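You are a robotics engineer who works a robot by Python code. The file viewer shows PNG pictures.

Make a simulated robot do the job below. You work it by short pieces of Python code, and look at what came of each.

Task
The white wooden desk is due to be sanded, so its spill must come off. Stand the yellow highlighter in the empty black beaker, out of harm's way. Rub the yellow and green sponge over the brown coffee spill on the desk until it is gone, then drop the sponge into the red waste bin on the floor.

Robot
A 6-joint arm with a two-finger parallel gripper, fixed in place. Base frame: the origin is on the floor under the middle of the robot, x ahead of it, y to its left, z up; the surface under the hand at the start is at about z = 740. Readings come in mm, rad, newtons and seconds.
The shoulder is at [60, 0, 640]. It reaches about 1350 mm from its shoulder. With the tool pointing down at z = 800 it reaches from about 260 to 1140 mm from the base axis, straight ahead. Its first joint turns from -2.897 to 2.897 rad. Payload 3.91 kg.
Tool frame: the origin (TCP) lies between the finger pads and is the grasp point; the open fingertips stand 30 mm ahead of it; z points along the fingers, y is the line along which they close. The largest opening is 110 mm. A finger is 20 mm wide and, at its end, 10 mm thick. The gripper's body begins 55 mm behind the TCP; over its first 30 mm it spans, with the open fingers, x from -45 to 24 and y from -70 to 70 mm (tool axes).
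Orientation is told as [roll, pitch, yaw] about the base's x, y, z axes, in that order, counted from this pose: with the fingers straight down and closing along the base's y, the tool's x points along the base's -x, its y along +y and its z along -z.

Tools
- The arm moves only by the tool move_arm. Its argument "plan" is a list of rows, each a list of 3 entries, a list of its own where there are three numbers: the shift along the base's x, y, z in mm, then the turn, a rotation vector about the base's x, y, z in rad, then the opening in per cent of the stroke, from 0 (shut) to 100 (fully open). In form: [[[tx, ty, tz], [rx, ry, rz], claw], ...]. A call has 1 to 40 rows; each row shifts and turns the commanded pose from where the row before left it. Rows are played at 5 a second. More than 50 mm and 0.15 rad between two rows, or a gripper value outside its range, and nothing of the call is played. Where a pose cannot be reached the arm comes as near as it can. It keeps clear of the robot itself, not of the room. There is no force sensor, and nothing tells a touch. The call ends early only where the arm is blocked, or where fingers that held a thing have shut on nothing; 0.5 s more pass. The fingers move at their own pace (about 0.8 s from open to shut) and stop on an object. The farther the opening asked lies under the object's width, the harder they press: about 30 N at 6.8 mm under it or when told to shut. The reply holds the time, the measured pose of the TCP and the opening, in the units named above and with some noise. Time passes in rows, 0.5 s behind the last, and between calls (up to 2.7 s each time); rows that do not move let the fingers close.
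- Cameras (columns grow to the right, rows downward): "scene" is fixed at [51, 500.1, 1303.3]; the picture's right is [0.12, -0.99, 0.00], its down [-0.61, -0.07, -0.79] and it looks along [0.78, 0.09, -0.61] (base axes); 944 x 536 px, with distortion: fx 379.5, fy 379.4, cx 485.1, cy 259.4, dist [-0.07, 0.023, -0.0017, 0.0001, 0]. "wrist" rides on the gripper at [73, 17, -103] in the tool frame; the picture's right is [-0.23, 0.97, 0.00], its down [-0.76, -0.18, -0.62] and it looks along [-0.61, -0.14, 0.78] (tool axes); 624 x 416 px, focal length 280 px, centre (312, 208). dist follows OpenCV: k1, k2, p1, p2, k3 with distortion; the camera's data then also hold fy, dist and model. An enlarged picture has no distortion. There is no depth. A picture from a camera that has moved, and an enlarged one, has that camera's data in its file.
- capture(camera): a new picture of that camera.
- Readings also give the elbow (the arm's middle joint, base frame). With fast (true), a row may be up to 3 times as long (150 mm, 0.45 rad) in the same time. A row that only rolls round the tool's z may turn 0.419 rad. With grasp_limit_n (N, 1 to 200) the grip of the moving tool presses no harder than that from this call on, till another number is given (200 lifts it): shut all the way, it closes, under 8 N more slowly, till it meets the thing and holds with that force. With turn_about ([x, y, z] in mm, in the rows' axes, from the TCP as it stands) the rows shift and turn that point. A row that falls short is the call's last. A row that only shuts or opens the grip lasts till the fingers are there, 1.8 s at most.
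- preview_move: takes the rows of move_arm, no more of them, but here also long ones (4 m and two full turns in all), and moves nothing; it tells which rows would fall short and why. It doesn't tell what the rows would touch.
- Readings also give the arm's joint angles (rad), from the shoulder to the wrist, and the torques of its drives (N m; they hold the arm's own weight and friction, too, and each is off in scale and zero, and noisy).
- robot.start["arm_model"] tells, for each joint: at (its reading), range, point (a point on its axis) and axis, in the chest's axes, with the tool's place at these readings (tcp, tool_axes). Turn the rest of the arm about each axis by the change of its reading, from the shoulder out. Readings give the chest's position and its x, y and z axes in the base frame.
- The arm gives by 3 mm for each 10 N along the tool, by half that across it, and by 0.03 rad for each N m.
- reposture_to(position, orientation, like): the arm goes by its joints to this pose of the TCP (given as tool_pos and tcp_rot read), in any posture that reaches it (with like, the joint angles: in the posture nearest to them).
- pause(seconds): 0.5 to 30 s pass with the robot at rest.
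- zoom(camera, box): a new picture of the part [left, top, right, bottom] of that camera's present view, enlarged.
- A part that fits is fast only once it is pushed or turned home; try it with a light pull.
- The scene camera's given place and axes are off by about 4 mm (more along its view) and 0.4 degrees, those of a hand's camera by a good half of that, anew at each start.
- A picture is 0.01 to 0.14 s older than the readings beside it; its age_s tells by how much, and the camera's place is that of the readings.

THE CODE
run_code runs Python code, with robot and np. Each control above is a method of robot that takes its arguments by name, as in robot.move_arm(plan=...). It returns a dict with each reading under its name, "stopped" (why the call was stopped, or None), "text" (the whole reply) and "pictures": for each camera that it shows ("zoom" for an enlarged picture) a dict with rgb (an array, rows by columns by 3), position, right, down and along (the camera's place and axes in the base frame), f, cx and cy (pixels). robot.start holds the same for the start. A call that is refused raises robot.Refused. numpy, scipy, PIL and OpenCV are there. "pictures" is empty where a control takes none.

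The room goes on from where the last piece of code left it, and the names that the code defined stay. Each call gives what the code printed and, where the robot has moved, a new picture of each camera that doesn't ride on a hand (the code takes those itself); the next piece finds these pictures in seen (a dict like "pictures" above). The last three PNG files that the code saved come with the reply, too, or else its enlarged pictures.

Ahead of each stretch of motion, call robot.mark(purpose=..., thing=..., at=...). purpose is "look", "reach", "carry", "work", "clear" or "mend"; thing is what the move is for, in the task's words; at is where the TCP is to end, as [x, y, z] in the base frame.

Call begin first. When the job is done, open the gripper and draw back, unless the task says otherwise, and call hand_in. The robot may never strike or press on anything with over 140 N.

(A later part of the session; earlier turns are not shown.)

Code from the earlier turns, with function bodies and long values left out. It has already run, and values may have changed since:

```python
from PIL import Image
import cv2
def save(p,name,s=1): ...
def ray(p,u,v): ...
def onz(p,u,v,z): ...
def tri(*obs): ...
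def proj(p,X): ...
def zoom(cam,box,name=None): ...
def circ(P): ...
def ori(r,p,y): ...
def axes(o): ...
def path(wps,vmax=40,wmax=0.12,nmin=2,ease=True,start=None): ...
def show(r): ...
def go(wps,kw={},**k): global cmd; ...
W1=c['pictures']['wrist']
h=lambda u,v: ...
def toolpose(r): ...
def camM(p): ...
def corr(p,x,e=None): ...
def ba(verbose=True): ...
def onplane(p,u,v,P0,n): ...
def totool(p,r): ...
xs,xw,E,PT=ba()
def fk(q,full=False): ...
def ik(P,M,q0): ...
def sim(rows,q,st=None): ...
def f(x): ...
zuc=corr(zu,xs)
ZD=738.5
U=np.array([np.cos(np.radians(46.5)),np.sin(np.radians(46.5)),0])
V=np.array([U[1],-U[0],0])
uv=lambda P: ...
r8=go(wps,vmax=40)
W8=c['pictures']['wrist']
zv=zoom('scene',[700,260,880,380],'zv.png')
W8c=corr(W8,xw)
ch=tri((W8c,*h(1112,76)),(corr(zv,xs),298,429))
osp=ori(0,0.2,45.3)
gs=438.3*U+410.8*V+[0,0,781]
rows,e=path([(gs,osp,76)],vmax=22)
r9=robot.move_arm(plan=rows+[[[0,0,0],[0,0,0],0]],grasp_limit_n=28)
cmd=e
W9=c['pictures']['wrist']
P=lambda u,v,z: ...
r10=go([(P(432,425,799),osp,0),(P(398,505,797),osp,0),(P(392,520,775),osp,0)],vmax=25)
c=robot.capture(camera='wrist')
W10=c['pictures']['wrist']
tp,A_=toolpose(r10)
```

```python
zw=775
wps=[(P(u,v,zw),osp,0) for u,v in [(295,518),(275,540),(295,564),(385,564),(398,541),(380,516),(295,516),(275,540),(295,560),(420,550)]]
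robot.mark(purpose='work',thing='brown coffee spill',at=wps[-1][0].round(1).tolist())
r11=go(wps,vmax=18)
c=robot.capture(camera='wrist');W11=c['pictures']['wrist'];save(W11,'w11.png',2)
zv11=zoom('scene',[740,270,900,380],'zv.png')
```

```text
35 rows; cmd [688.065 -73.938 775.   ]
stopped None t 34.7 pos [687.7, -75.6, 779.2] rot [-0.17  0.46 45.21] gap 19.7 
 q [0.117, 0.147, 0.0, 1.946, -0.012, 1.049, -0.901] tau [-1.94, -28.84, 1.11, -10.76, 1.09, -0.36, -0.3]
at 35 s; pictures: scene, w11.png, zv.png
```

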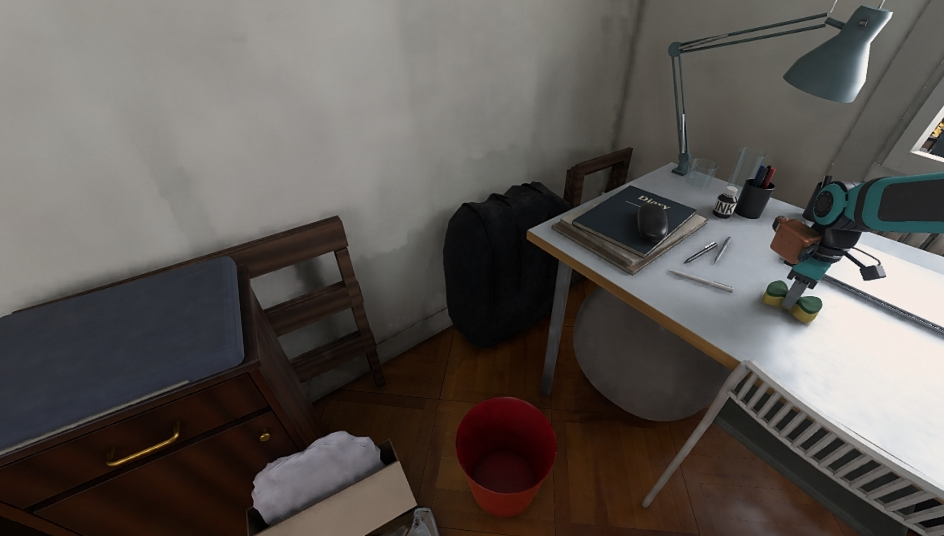

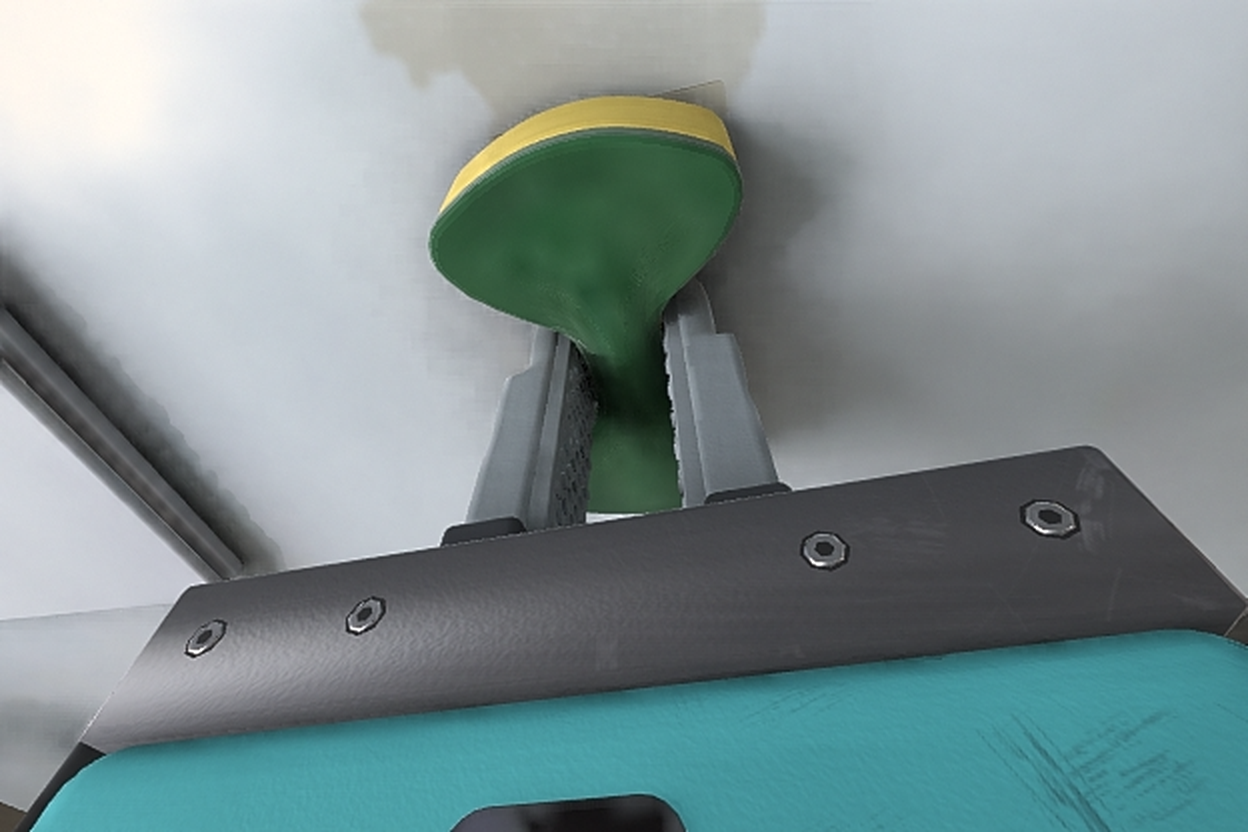

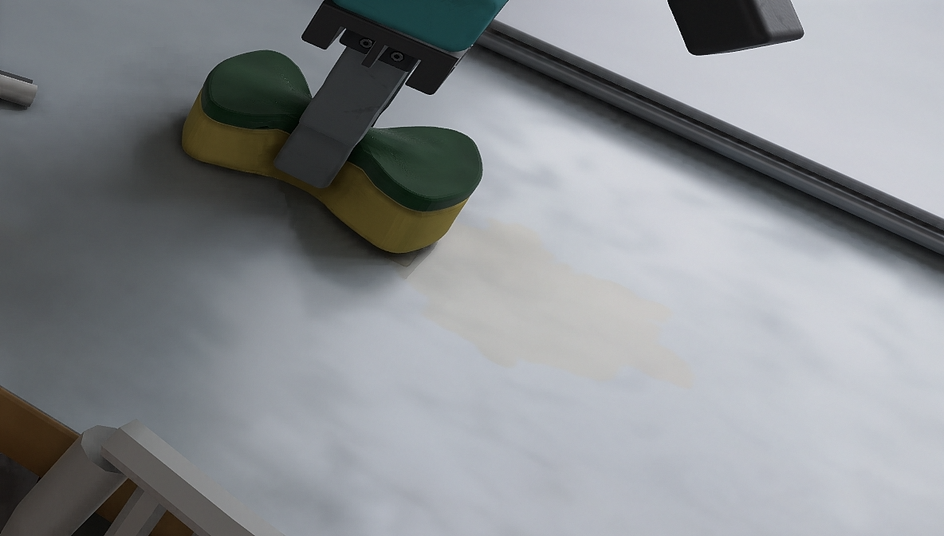

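```python
def rect(p,u0=200,u1=480,v0=440,v1=640,s=3):
    uu,vv=np.meshgrid(np.arange(u1,u0,-1/s),np.arange(v1,v0,-1/s))
    X=uu[...,None]*U+vv[...,None]*V+[0,0,ZD];d=X-p['position'];z=d@p['along']
    return cv2.remap(np.asarray(p['rgb']).astype('float32'),(p['cx']+p['f']*(d@p['right'])/z).astype('float32'),(p['cy']+p['f']*(d@p['down'])/z).astype('float32'),cv2.INTER_LINEAR)
def tint(p):
    a=cv2.GaussianBlur(rect(corr(p,xs)),(0,0),2)+1;return np.log(a[...,0]/a[...,2])
def tv(T,u,v): return round(float(T[int((640-v)*3),int((480-u)*3)]),3)
pts=[(330,540),(360,540),(300,550),(330,503),(345,580),(283,542),(330,470),(330,610),(250,540)]
T11=tint(zv11);print([tv(T11,*a) for a in pts])
zw=773.5
wps=[(P(u,v,zw),osp,0) for u,v in [(385,518),(295,518),(275,540),(295,562),(375,562),(392,541),(375,517),(295,517),(275,540),(295,560),(440,545)]]
robot.mark(purpose='work',thing='brown coffee spill',at=wps[-1][0].round(1).tolist())
r12=go(wps,vmax=20)
c=robot.capture(camera='wrist');W12=c['pictures']['wrist'];save(W12,'w12.png',2)
zv12=zoom('scene',[740,270,900,380],'zv.png')
T12=tint(zv12);print([tv(T12,*a) for a in pts])
Image.fromarray(np.clip((np.hstack([T11,T12])+0.1)*1400,0,255).astype('uint8')).save('tint.png')
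```

```text
[0.012, 0.012, 0.012, 0.008, 0.024, 0.008, -0.066, -0.059, -0.057]
34 rows; cmd [698.205 -55.989 773.5  ]
stopped None t 42.0 pos [699.4, -61.6, 778.0] rot [-0.23  0.74 45.26] gap 20.2 
 q [0.091, 0.164, 0.0, 1.927, -0.014, 1.051, -0.873] tau [-4.09, -28.29, 2.06, -8.66, 1.38, -0.58, -0.42]
[-0.019, -0.018, -0.012, -0.018, -0.01, -0.018, -0.068, -0.061, -0.058]
at 42 s; pictures: scene, w12.png, zv.png, tint.png
```

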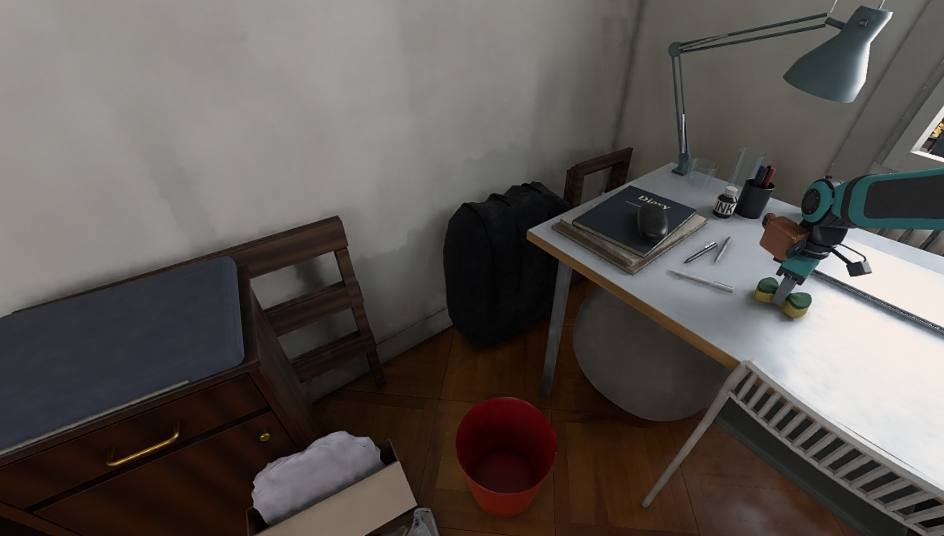

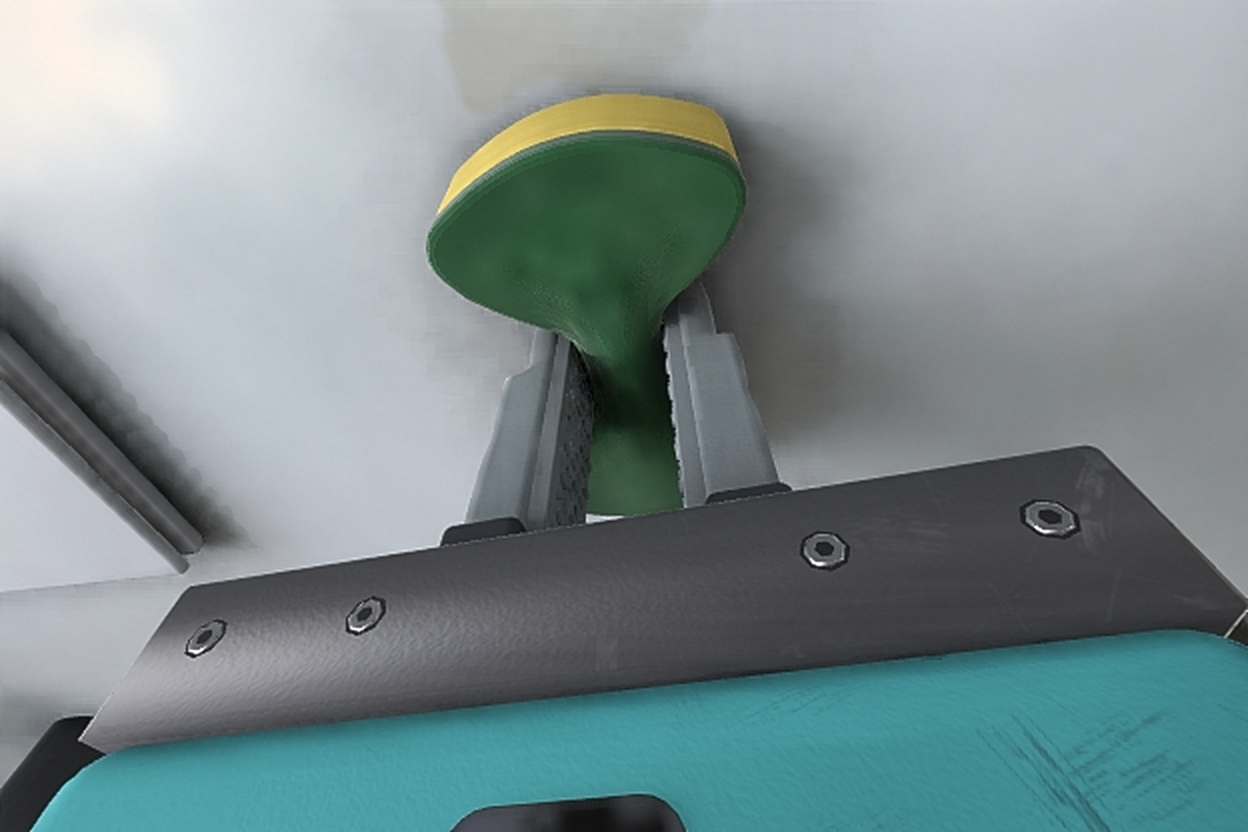

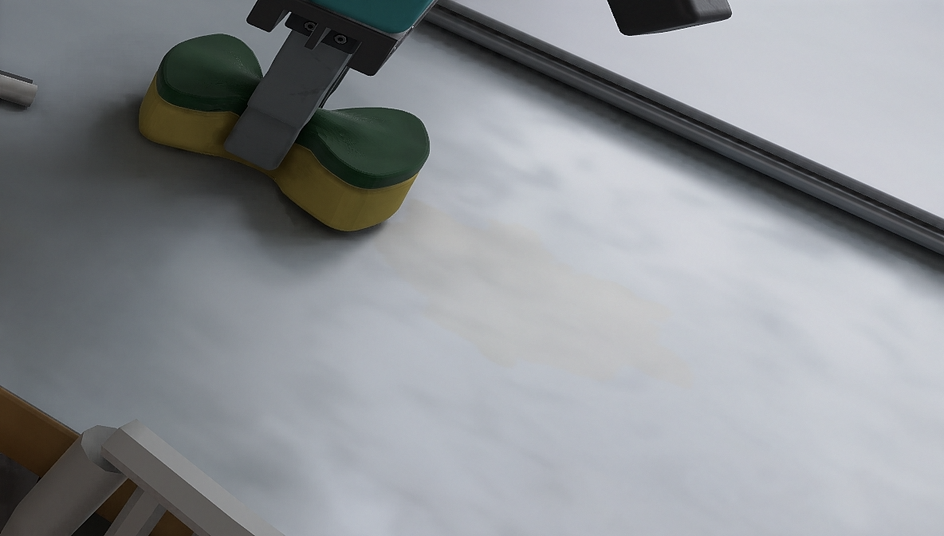

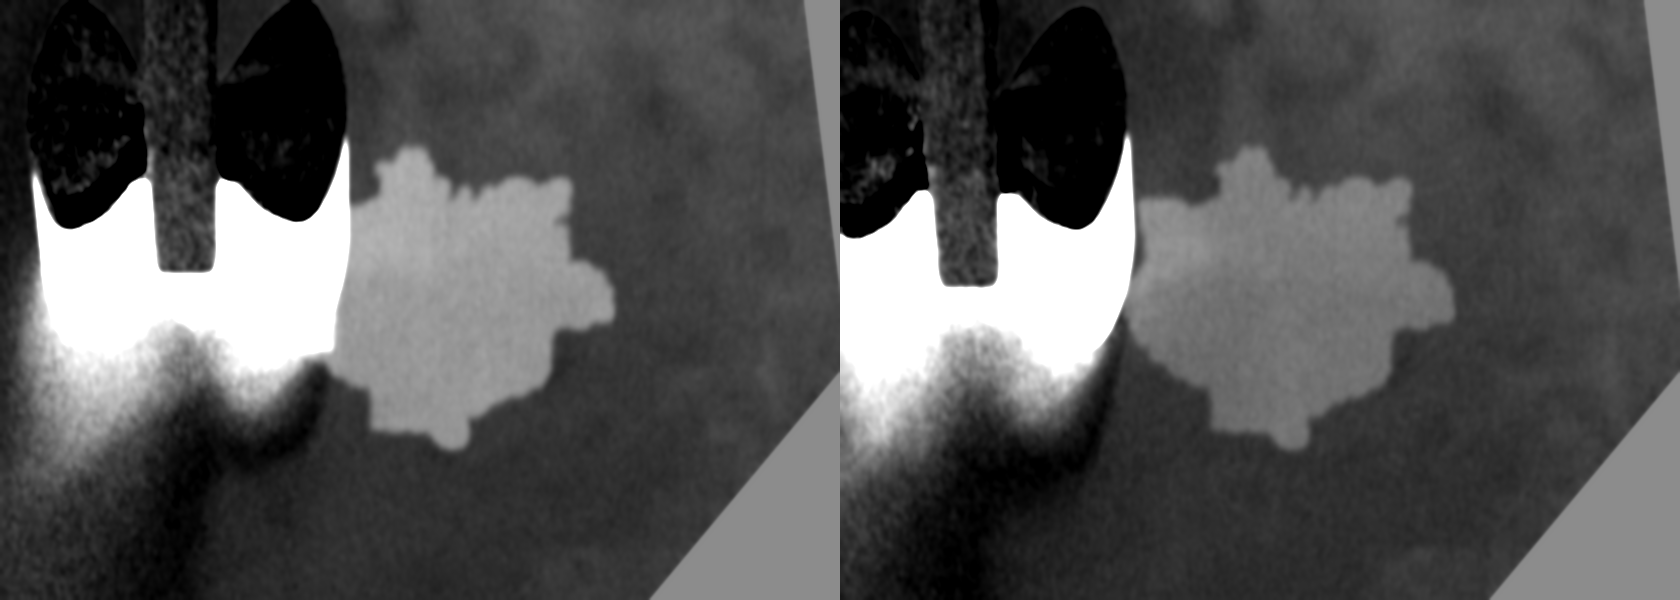

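```python
wps=[(P(u,v,zw),osp,0) for u,v in [(385,564),(295,564),(272,540),(295,514),(372,514),(390,540),(372,565),(295,565),(272,540),(295,516),(380,520),(442,545)]]
robot.mark(purpose='work',thing='brown coffee spill',at=wps[-1][0].round(1).tolist())
r13=go(wps,vmax=20)
c=robot.capture(camera='wrist');W13=c['pictures']['wrist'];save(W13,'w12.png',2)
zv13=zoom('scene',[740,270,900,380],'zv.png')
T13=tint(zv13);print([tv(T13,*a) for a in pts])
Image.fromarray(np.clip((np.hstack([T12,T13])+0.1)*2000,0,255).astype('uint8')).save('tint.png')
```

```text
35 rows; cmd [699.582 -54.538 773.5  ]
stopped None t 49.4 pos [699.6, -55.3, 778.1] rot [ 0.29  0.63 45.32] gap 20.2 
 q [0.086, 0.166, 0.0, 1.923, -0.007, 1.058, -0.871] tau [0.36, -29.75, 0.66, -11.58, 0.55, -1.75, -0.38]
[-0.044, -0.039, -0.037, -0.042, -0.034, -0.038, -0.066, -0.062, -0.055]
at 49 s; pictures: scene, w12.png, zv.png, tint.png
```

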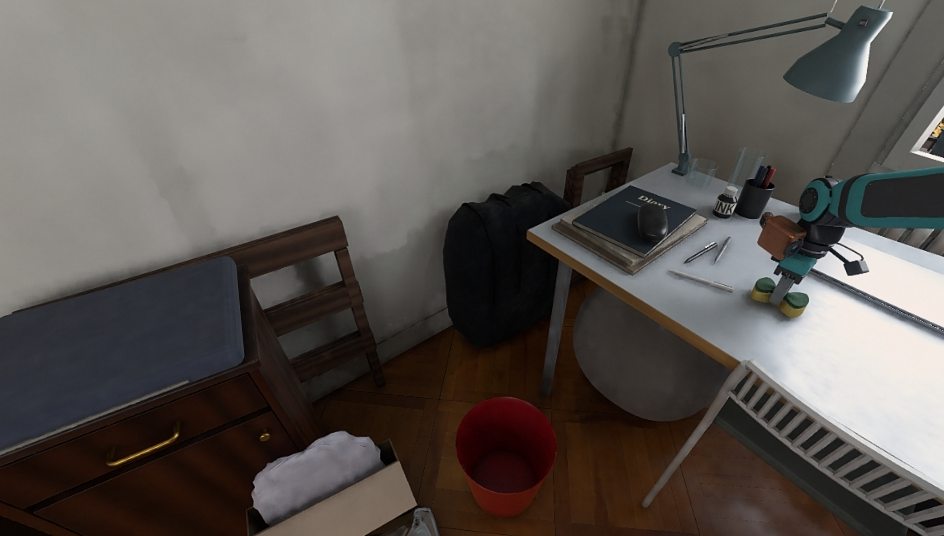

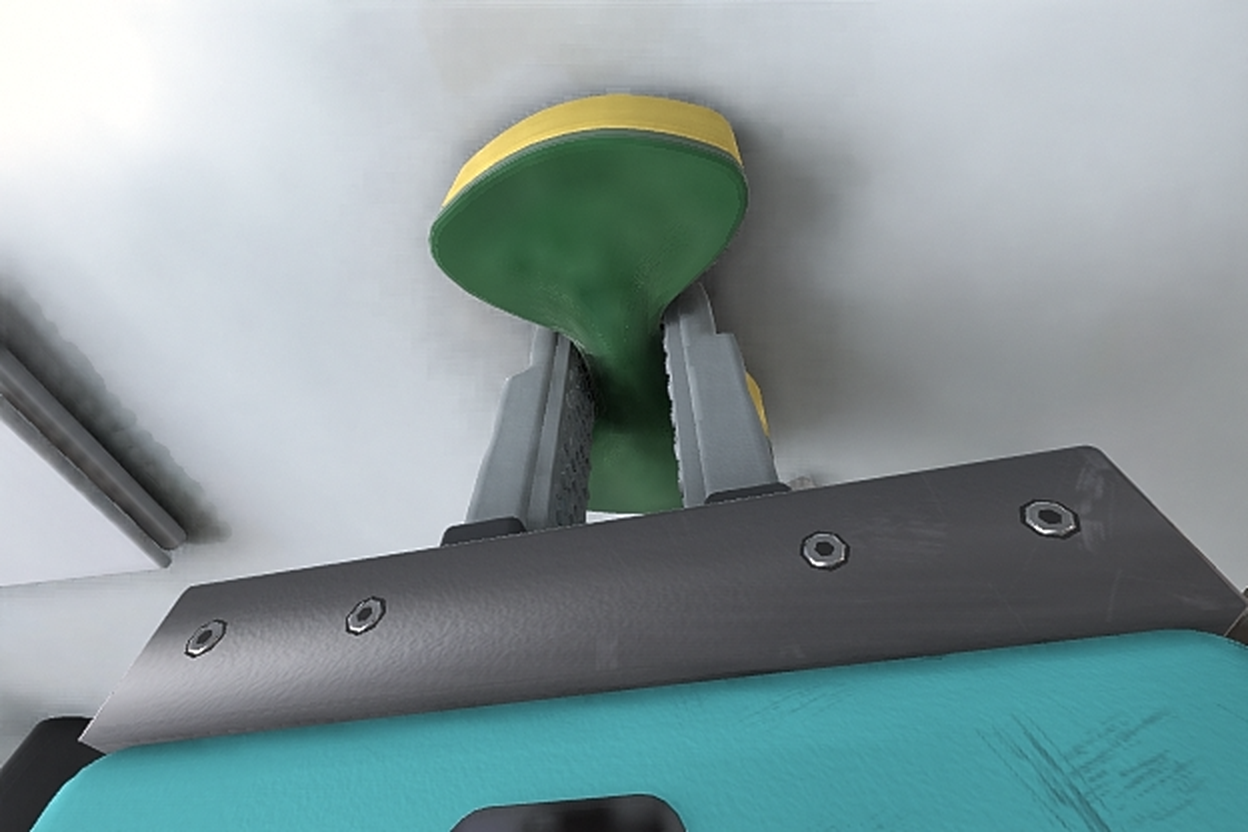

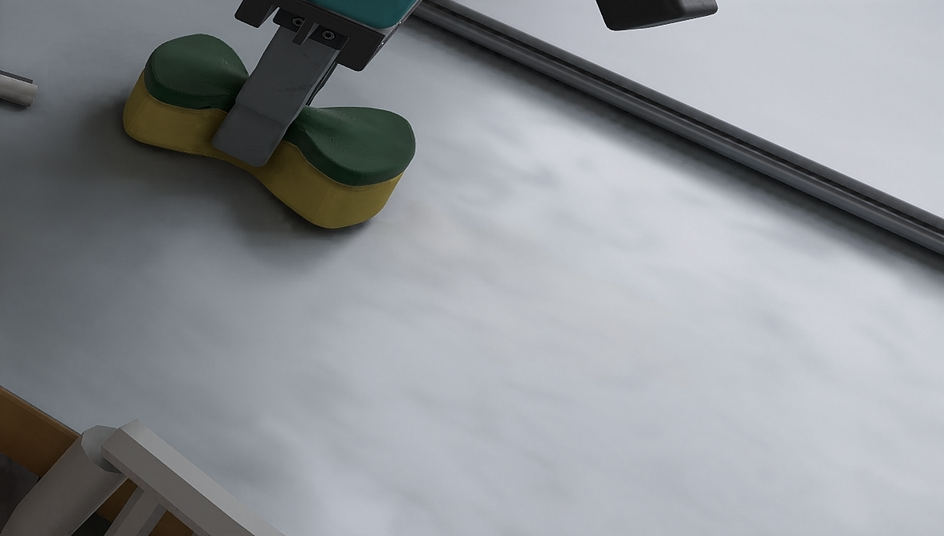

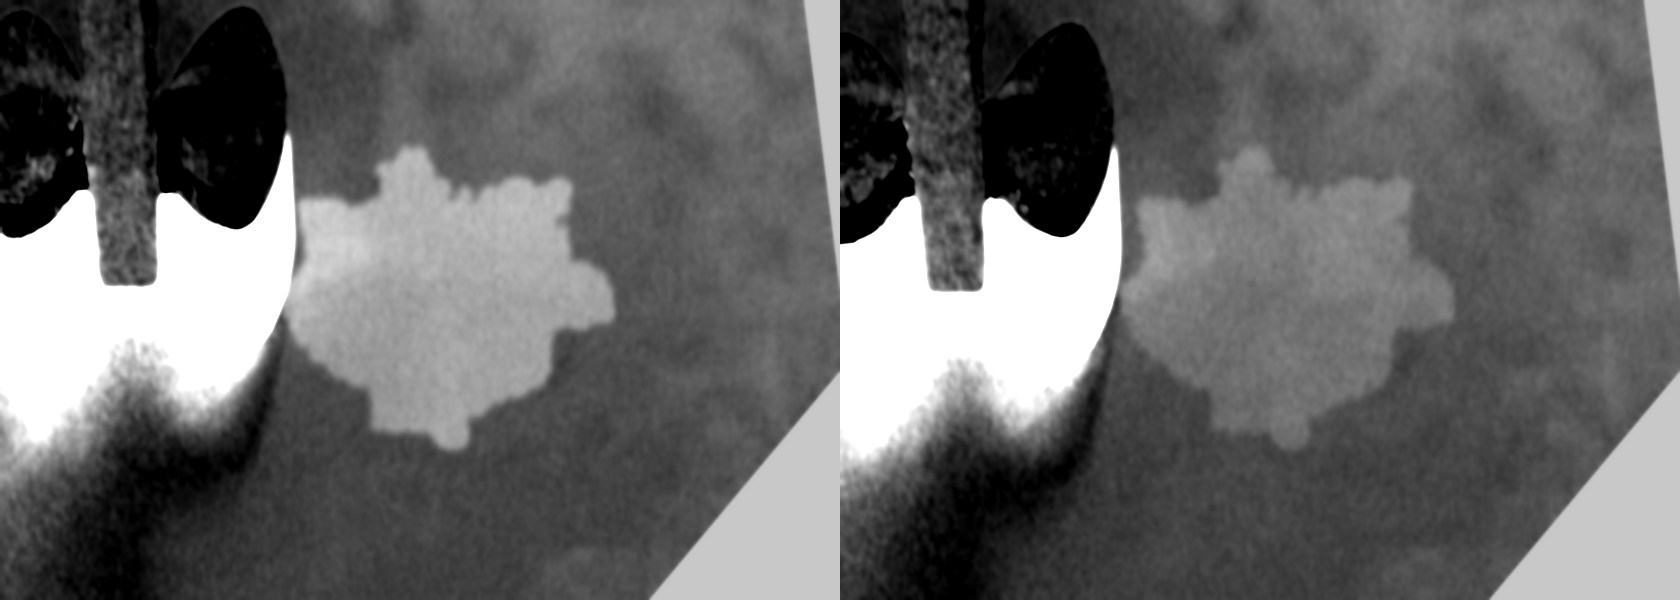

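```python
r14=robot.pause(seconds=4);show(r14)
zv14=zoom('scene',[740,270,900,380],'zv.png')
T14=tint(zv14);print([tv(T14,*a) for a in pts])
Image.fromarray(np.clip((np.hstack([T13,T14])+0.1)*2000,0,255).astype('uint8')).save('tint.png')
zh2=zoom('scene',[430,385,580,530],'zh.png');zhc=corr(zh2,xs)
br=[(470,42),(560,62),(625,125),(652,220),(630,310),(560,378),(475,396),(390,372),(325,310),(296,215),(320,125),(385,62)]
print(circ([onz(zhc,u,v,0) for u,v in [(372,425),(410,466),(470,486),(530,470),(570,432)]]),[circ([onz(zhc,u,v,z) for u,v in br]) for z in (270,280,290)])
```

```text
stopped None t 53.4 pos [699.7, -55.3, 778.1] rot [ 0.29  0.63 45.32] gap 20.2 
 q [0.086, 0.166, 0.0, 1.923, -0.007, 1.058, -0.873] tau [1.24, -30.42, 1.59, -12.31, 0.32, -1.66, -0.38]
[-0.054, -0.051, -0.048, -0.05, -0.044, -0.05, -0.064, -0.061, -0.055]
(array([566.717, 507.524]), np.float64(108.86229115502971), np.float64(0.3374859025507239)) [(array([568.401, 511.101]), np.float64(140.50717741830528), np.float64(1.1998316129283328)), (array([563.398, 511.   ]), np.float64(139.15429512724114), np.float64(1.188278957959281)), (array([558.395, 510.899]), np.float64(137.8014128361775), np.float64(1.1767263029902029))]
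at 53 s; pictures: scene, zv.png, tint.png, zh.png
```

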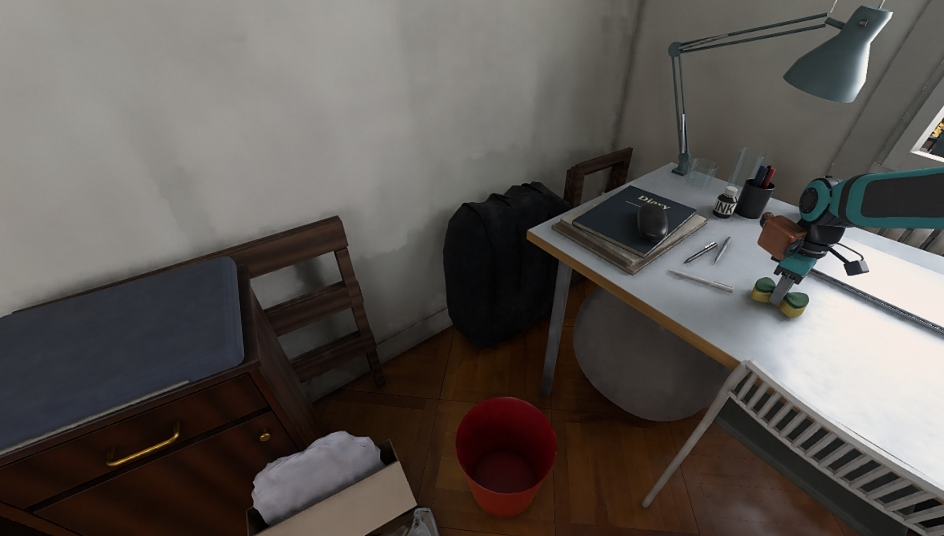

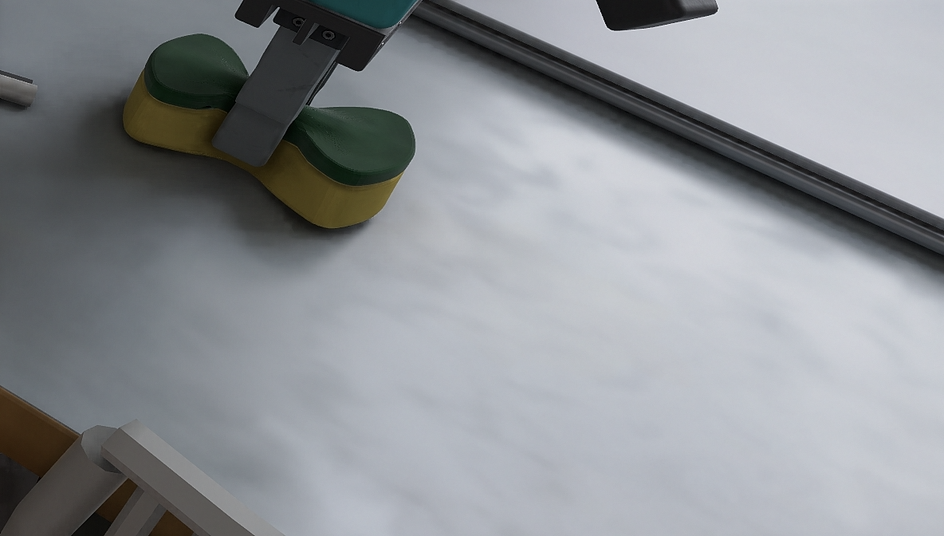

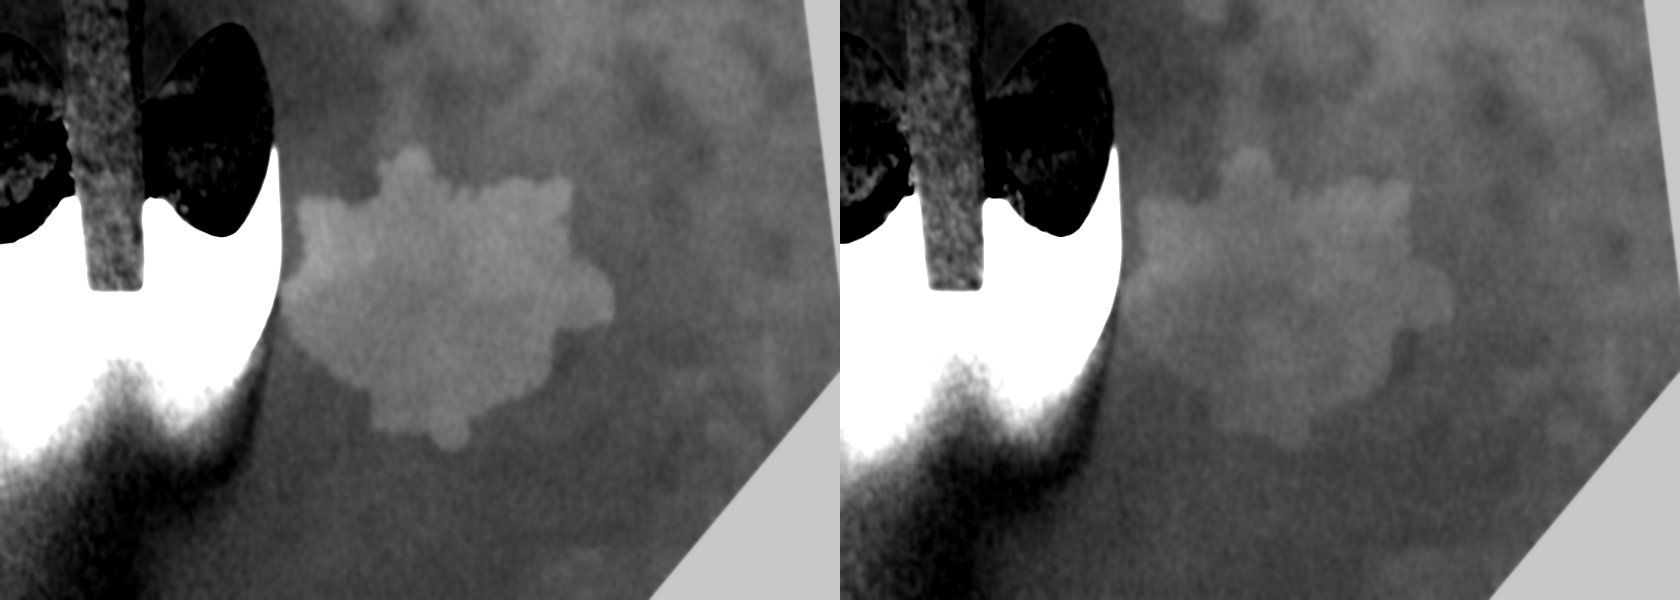

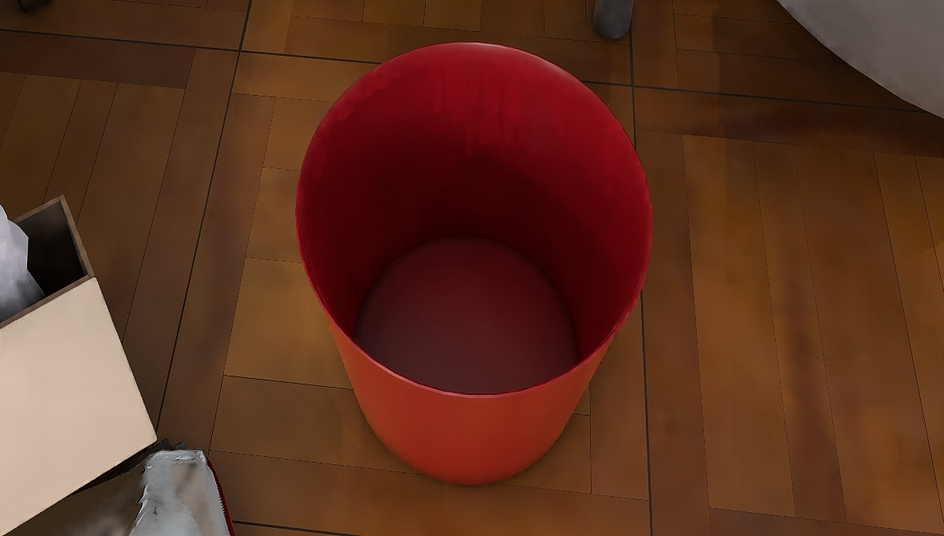

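```python
wps=[([693,-35,845],osp,0),([622,250,850],osp,0),([572,475,690],osp,0),([565,510,350],osp,0)]
rows,e=path(wps,vmax=39);print(len(rows));pv=robot.preview_move(plan=rows)['text'];print(pv)
assert 'every row' in pv
robot.mark(purpose='carry',thing='yellow and green sponge',at=[565,510,350])
r15=go(wps,vmax=39)
c=robot.capture(camera='wrist');W15=c['pictures']['wrist'];save(W15,'w15.png',2)
zv15=zoom('scene',[700,250,900,385],'zv.png')
T15=tint(zv15);print([tv(T15,*a) for a in pts])
Image.fromarray(np.clip((np.hstack([T14,T15])+0.1)*2000,0,255).astype('uint8')).save('tint.png')
```

```text
28
every row is in reach
28 rows; cmd [565. 510. 350.]
stopped None t 59.6 pos [566.4, 509.6, 349.4] rot [ 0.06  0.34 45.21] gap 19.6 
 q [-0.791, 0.764, 0.0, 1.943, -0.003, 0.436, 0.002] tau [2.31, -60.67, 2.27, -6.13, 0.02, -0.24, -0.46]
[-0.042, -0.051, -0.034, -0.04, -0.039, -0.035, -0.059, -0.051, -0.042]
at 60 s; pictures: scene, w15.png, zv.png, tint.png
```

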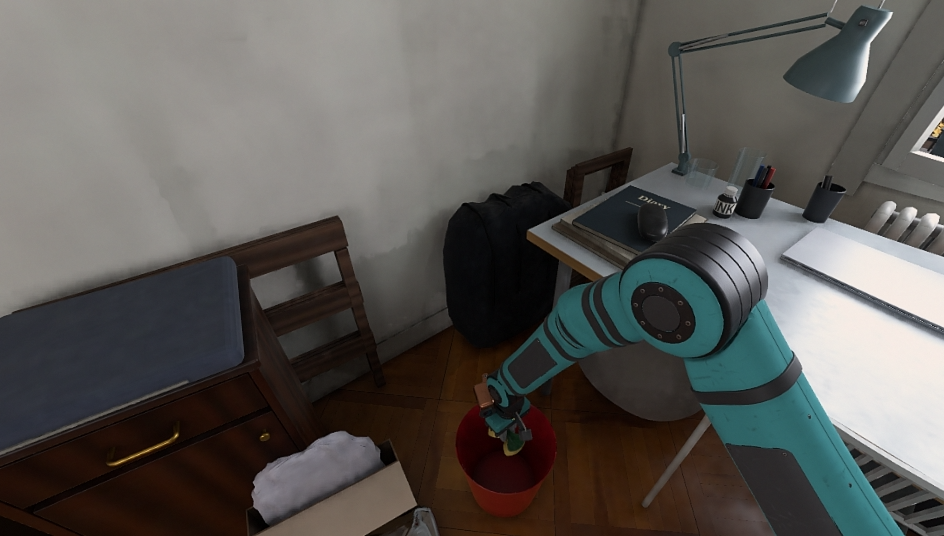

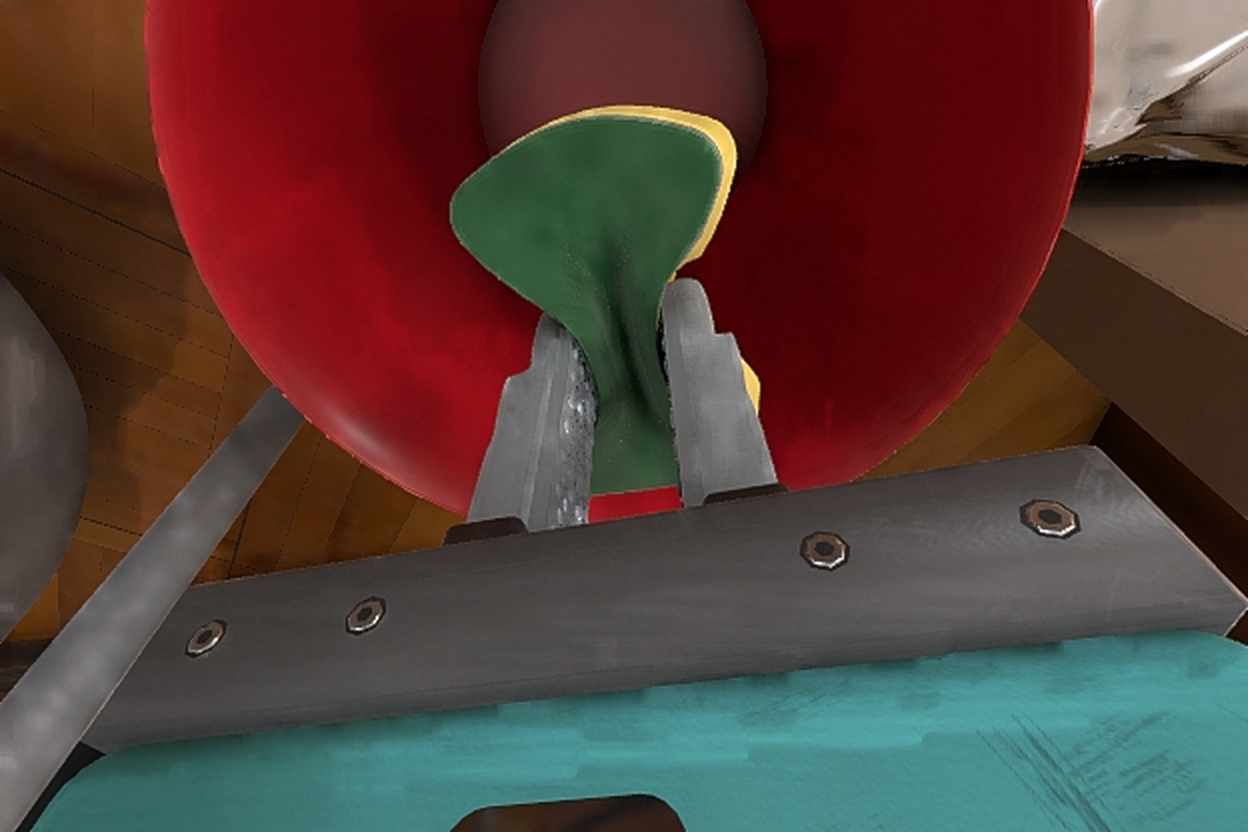

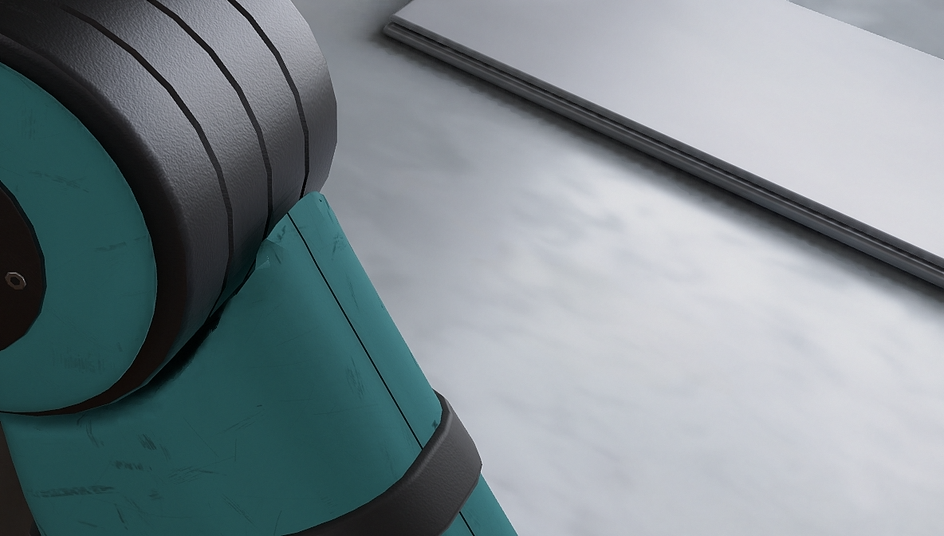

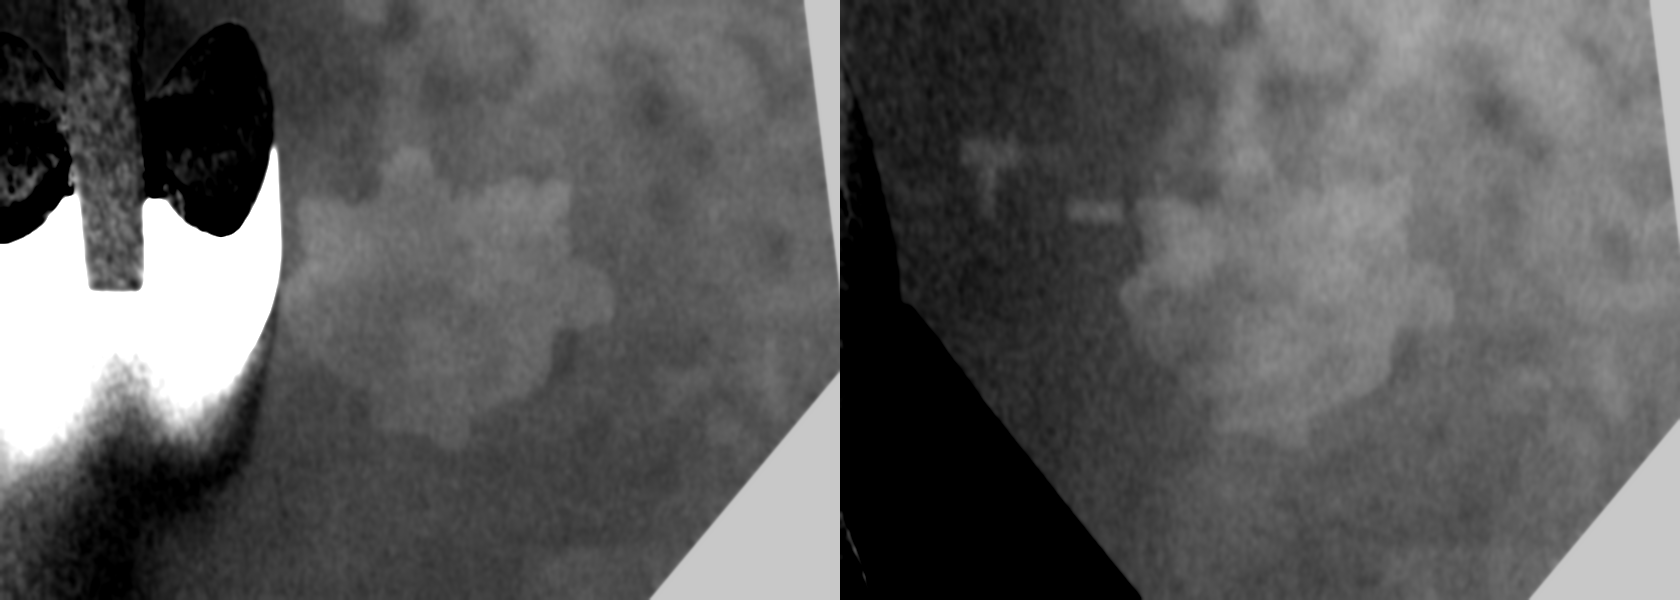

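```python
zz=[zoom('scene',[770,285,880,362]) for _ in range(4)]
za_=dict(zz[0]);za_['rgb']=np.mean([np.asarray(z['rgb'],float) for z in zz],0);save(za_,'clean.png')
T=tint(za_)
for a,b in [((300,515),(292,508)),((283,540),(268,540)),((375,568),(375,580)),((330,496),(330,486)),((381,540),(392,540)),((395,569),(395,560))]: print(a,round(tv(T,*a)-tv(T,*b),3))
Image.fromarray(np.clip((T+0.1)*2000,0,255).astype('uint8')).save('tint.png')
```

```text
(300, 515) 0.014
(283, 540) 0.011
(375, 568) 0.012
(330, 496) 0.013
(381, 540) 0.015
(395, 569) 0.013
at 60 s; pictures: clean.png, tint.png
```

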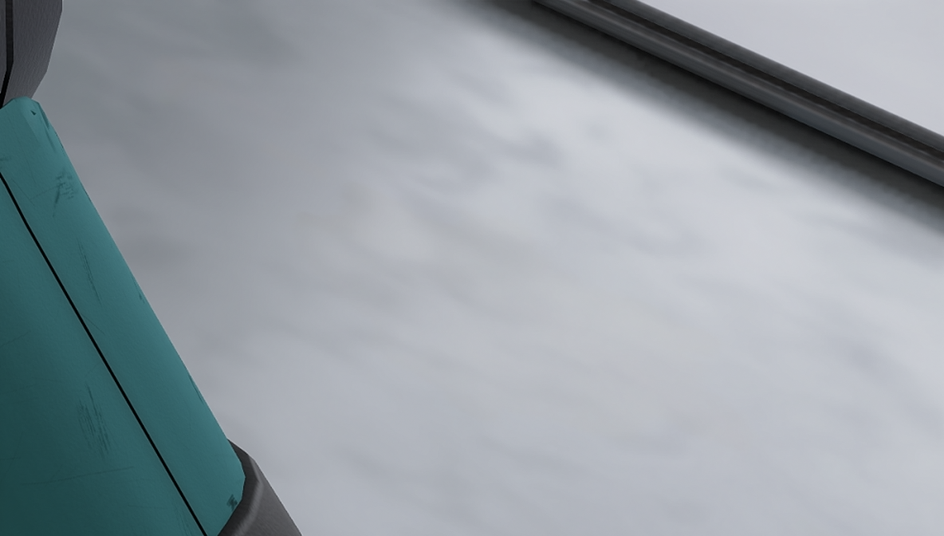

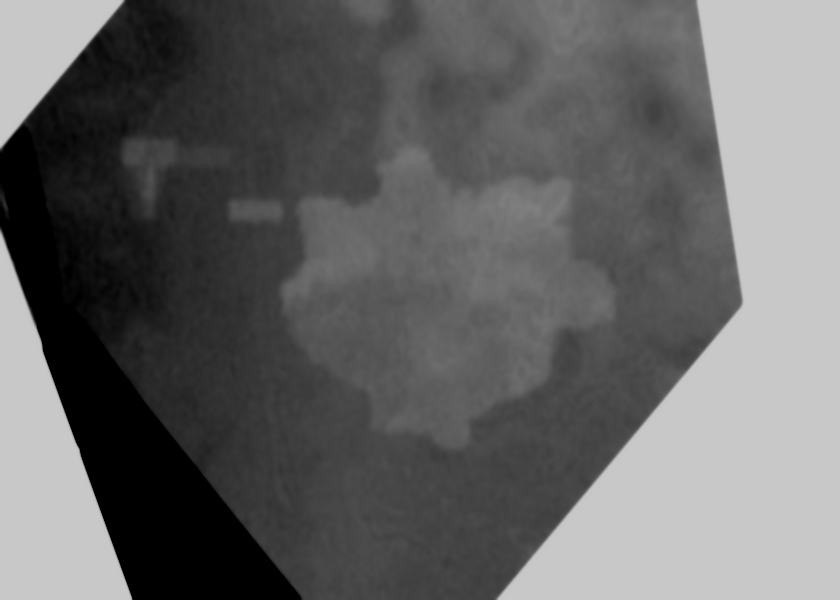

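```python
robot.mark(purpose='clear',thing='yellow and green sponge',at=[565,510,520])
cmd['g']=100.
rows,e=path([([565,510,520],osp,100)],vmax=38)
Z=[0,0,0]
r16=robot.move_arm(plan=[[Z,Z,100],[Z,Z,100]]+rows);cmd=e;show(r16)
zw16=zoom('wrist',[180,0,440,190]);save(zw16,'w16.png',2)
z16=zoom('scene',[660,130,900,310],'z16.png')
zh16=zoom('scene',[430,385,580,530],'zh.png')
```

```text
stopped None t 62.5 pos [567.0, 511.2, 519.7] rot [ 0.11  0.46 45.21] gap 110.1 
 q [-0.789, 0.532, 0.0, 1.936, 0.002, 0.679, -0.003] tau [1.61, -53.98, 1.85, -9.86, -0.13, -0.23, -0.35]
at 62 s; pictures: scene, w16.png, z16.png, zh.png
```

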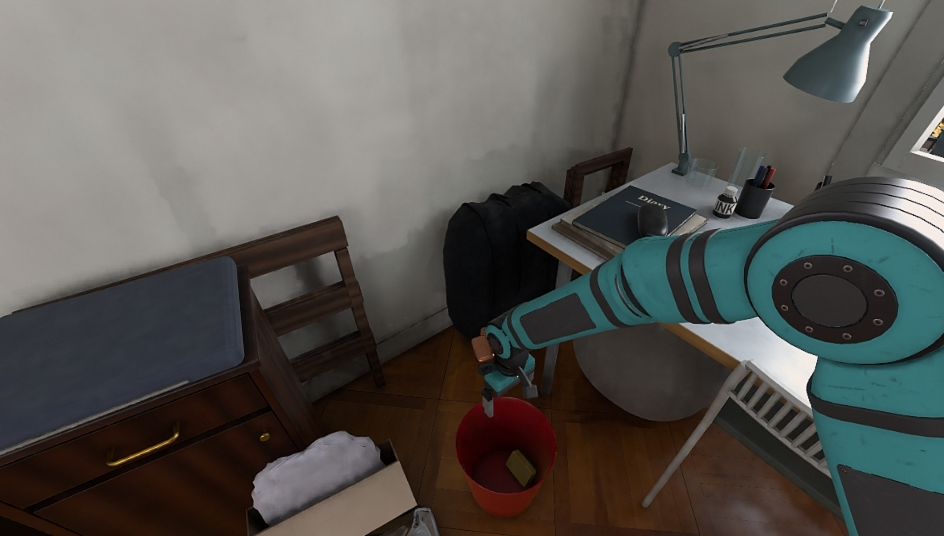

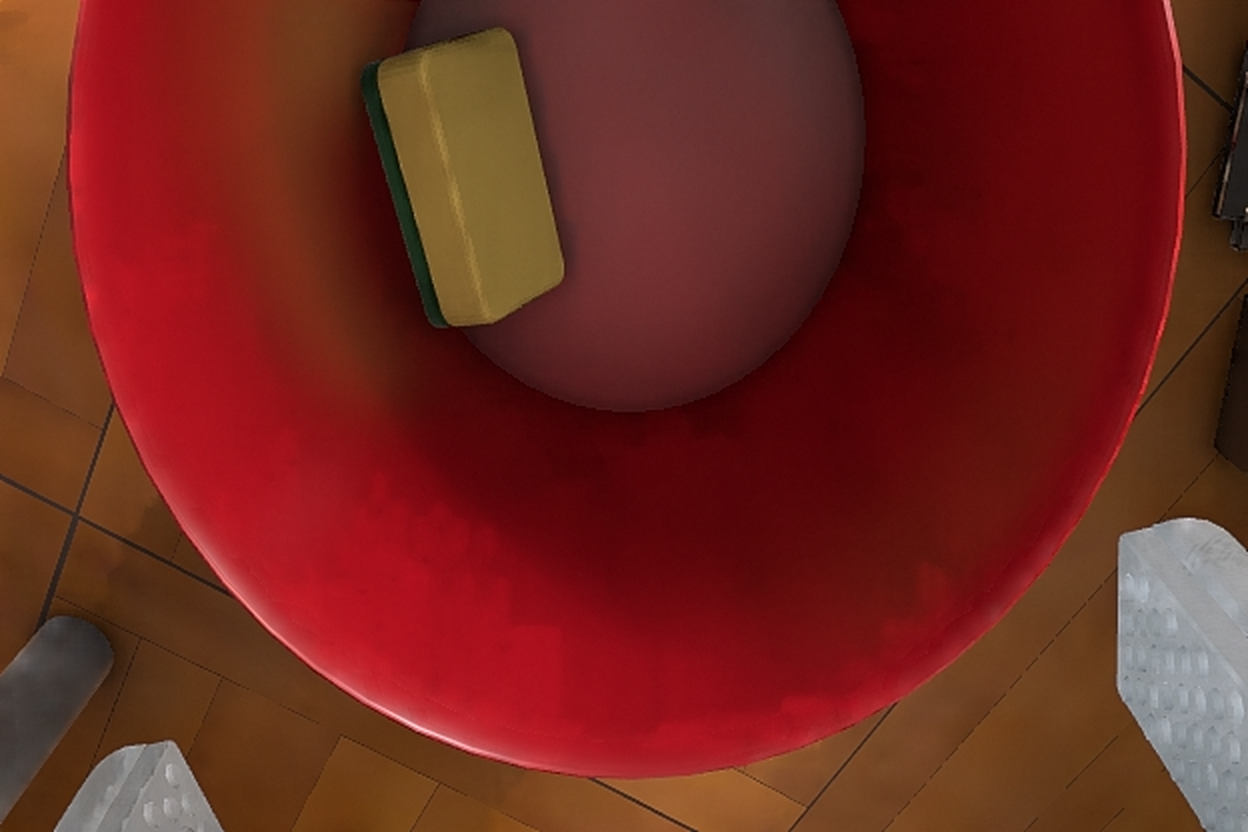

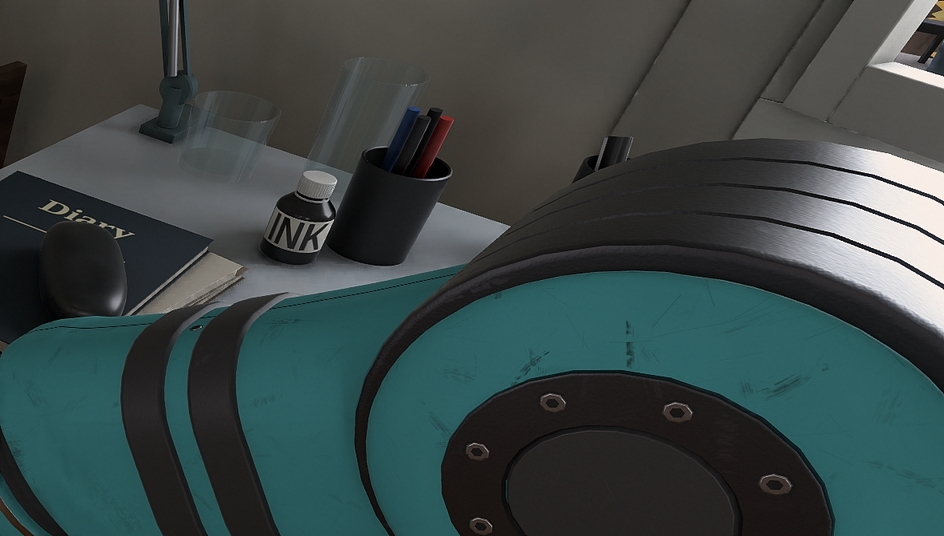

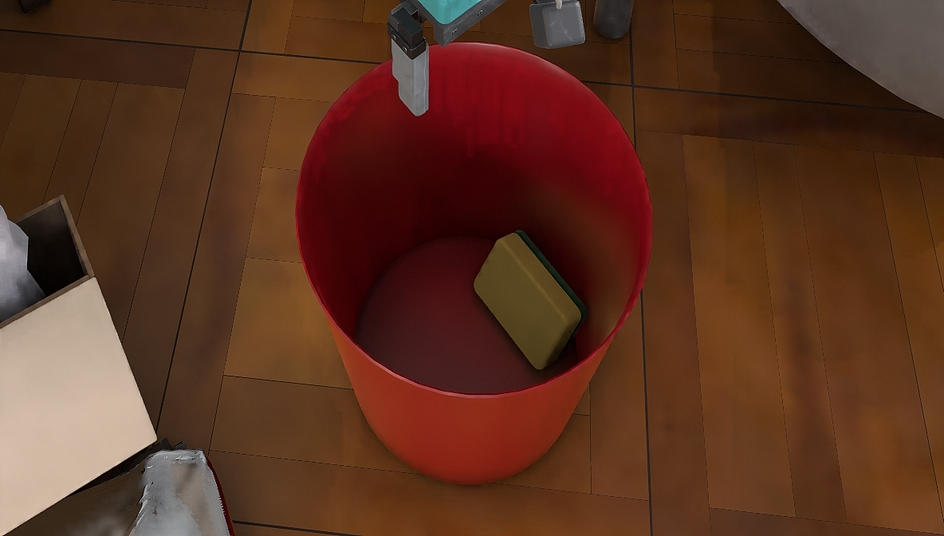

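Request:
hand_in()

```text
Handed in.
```

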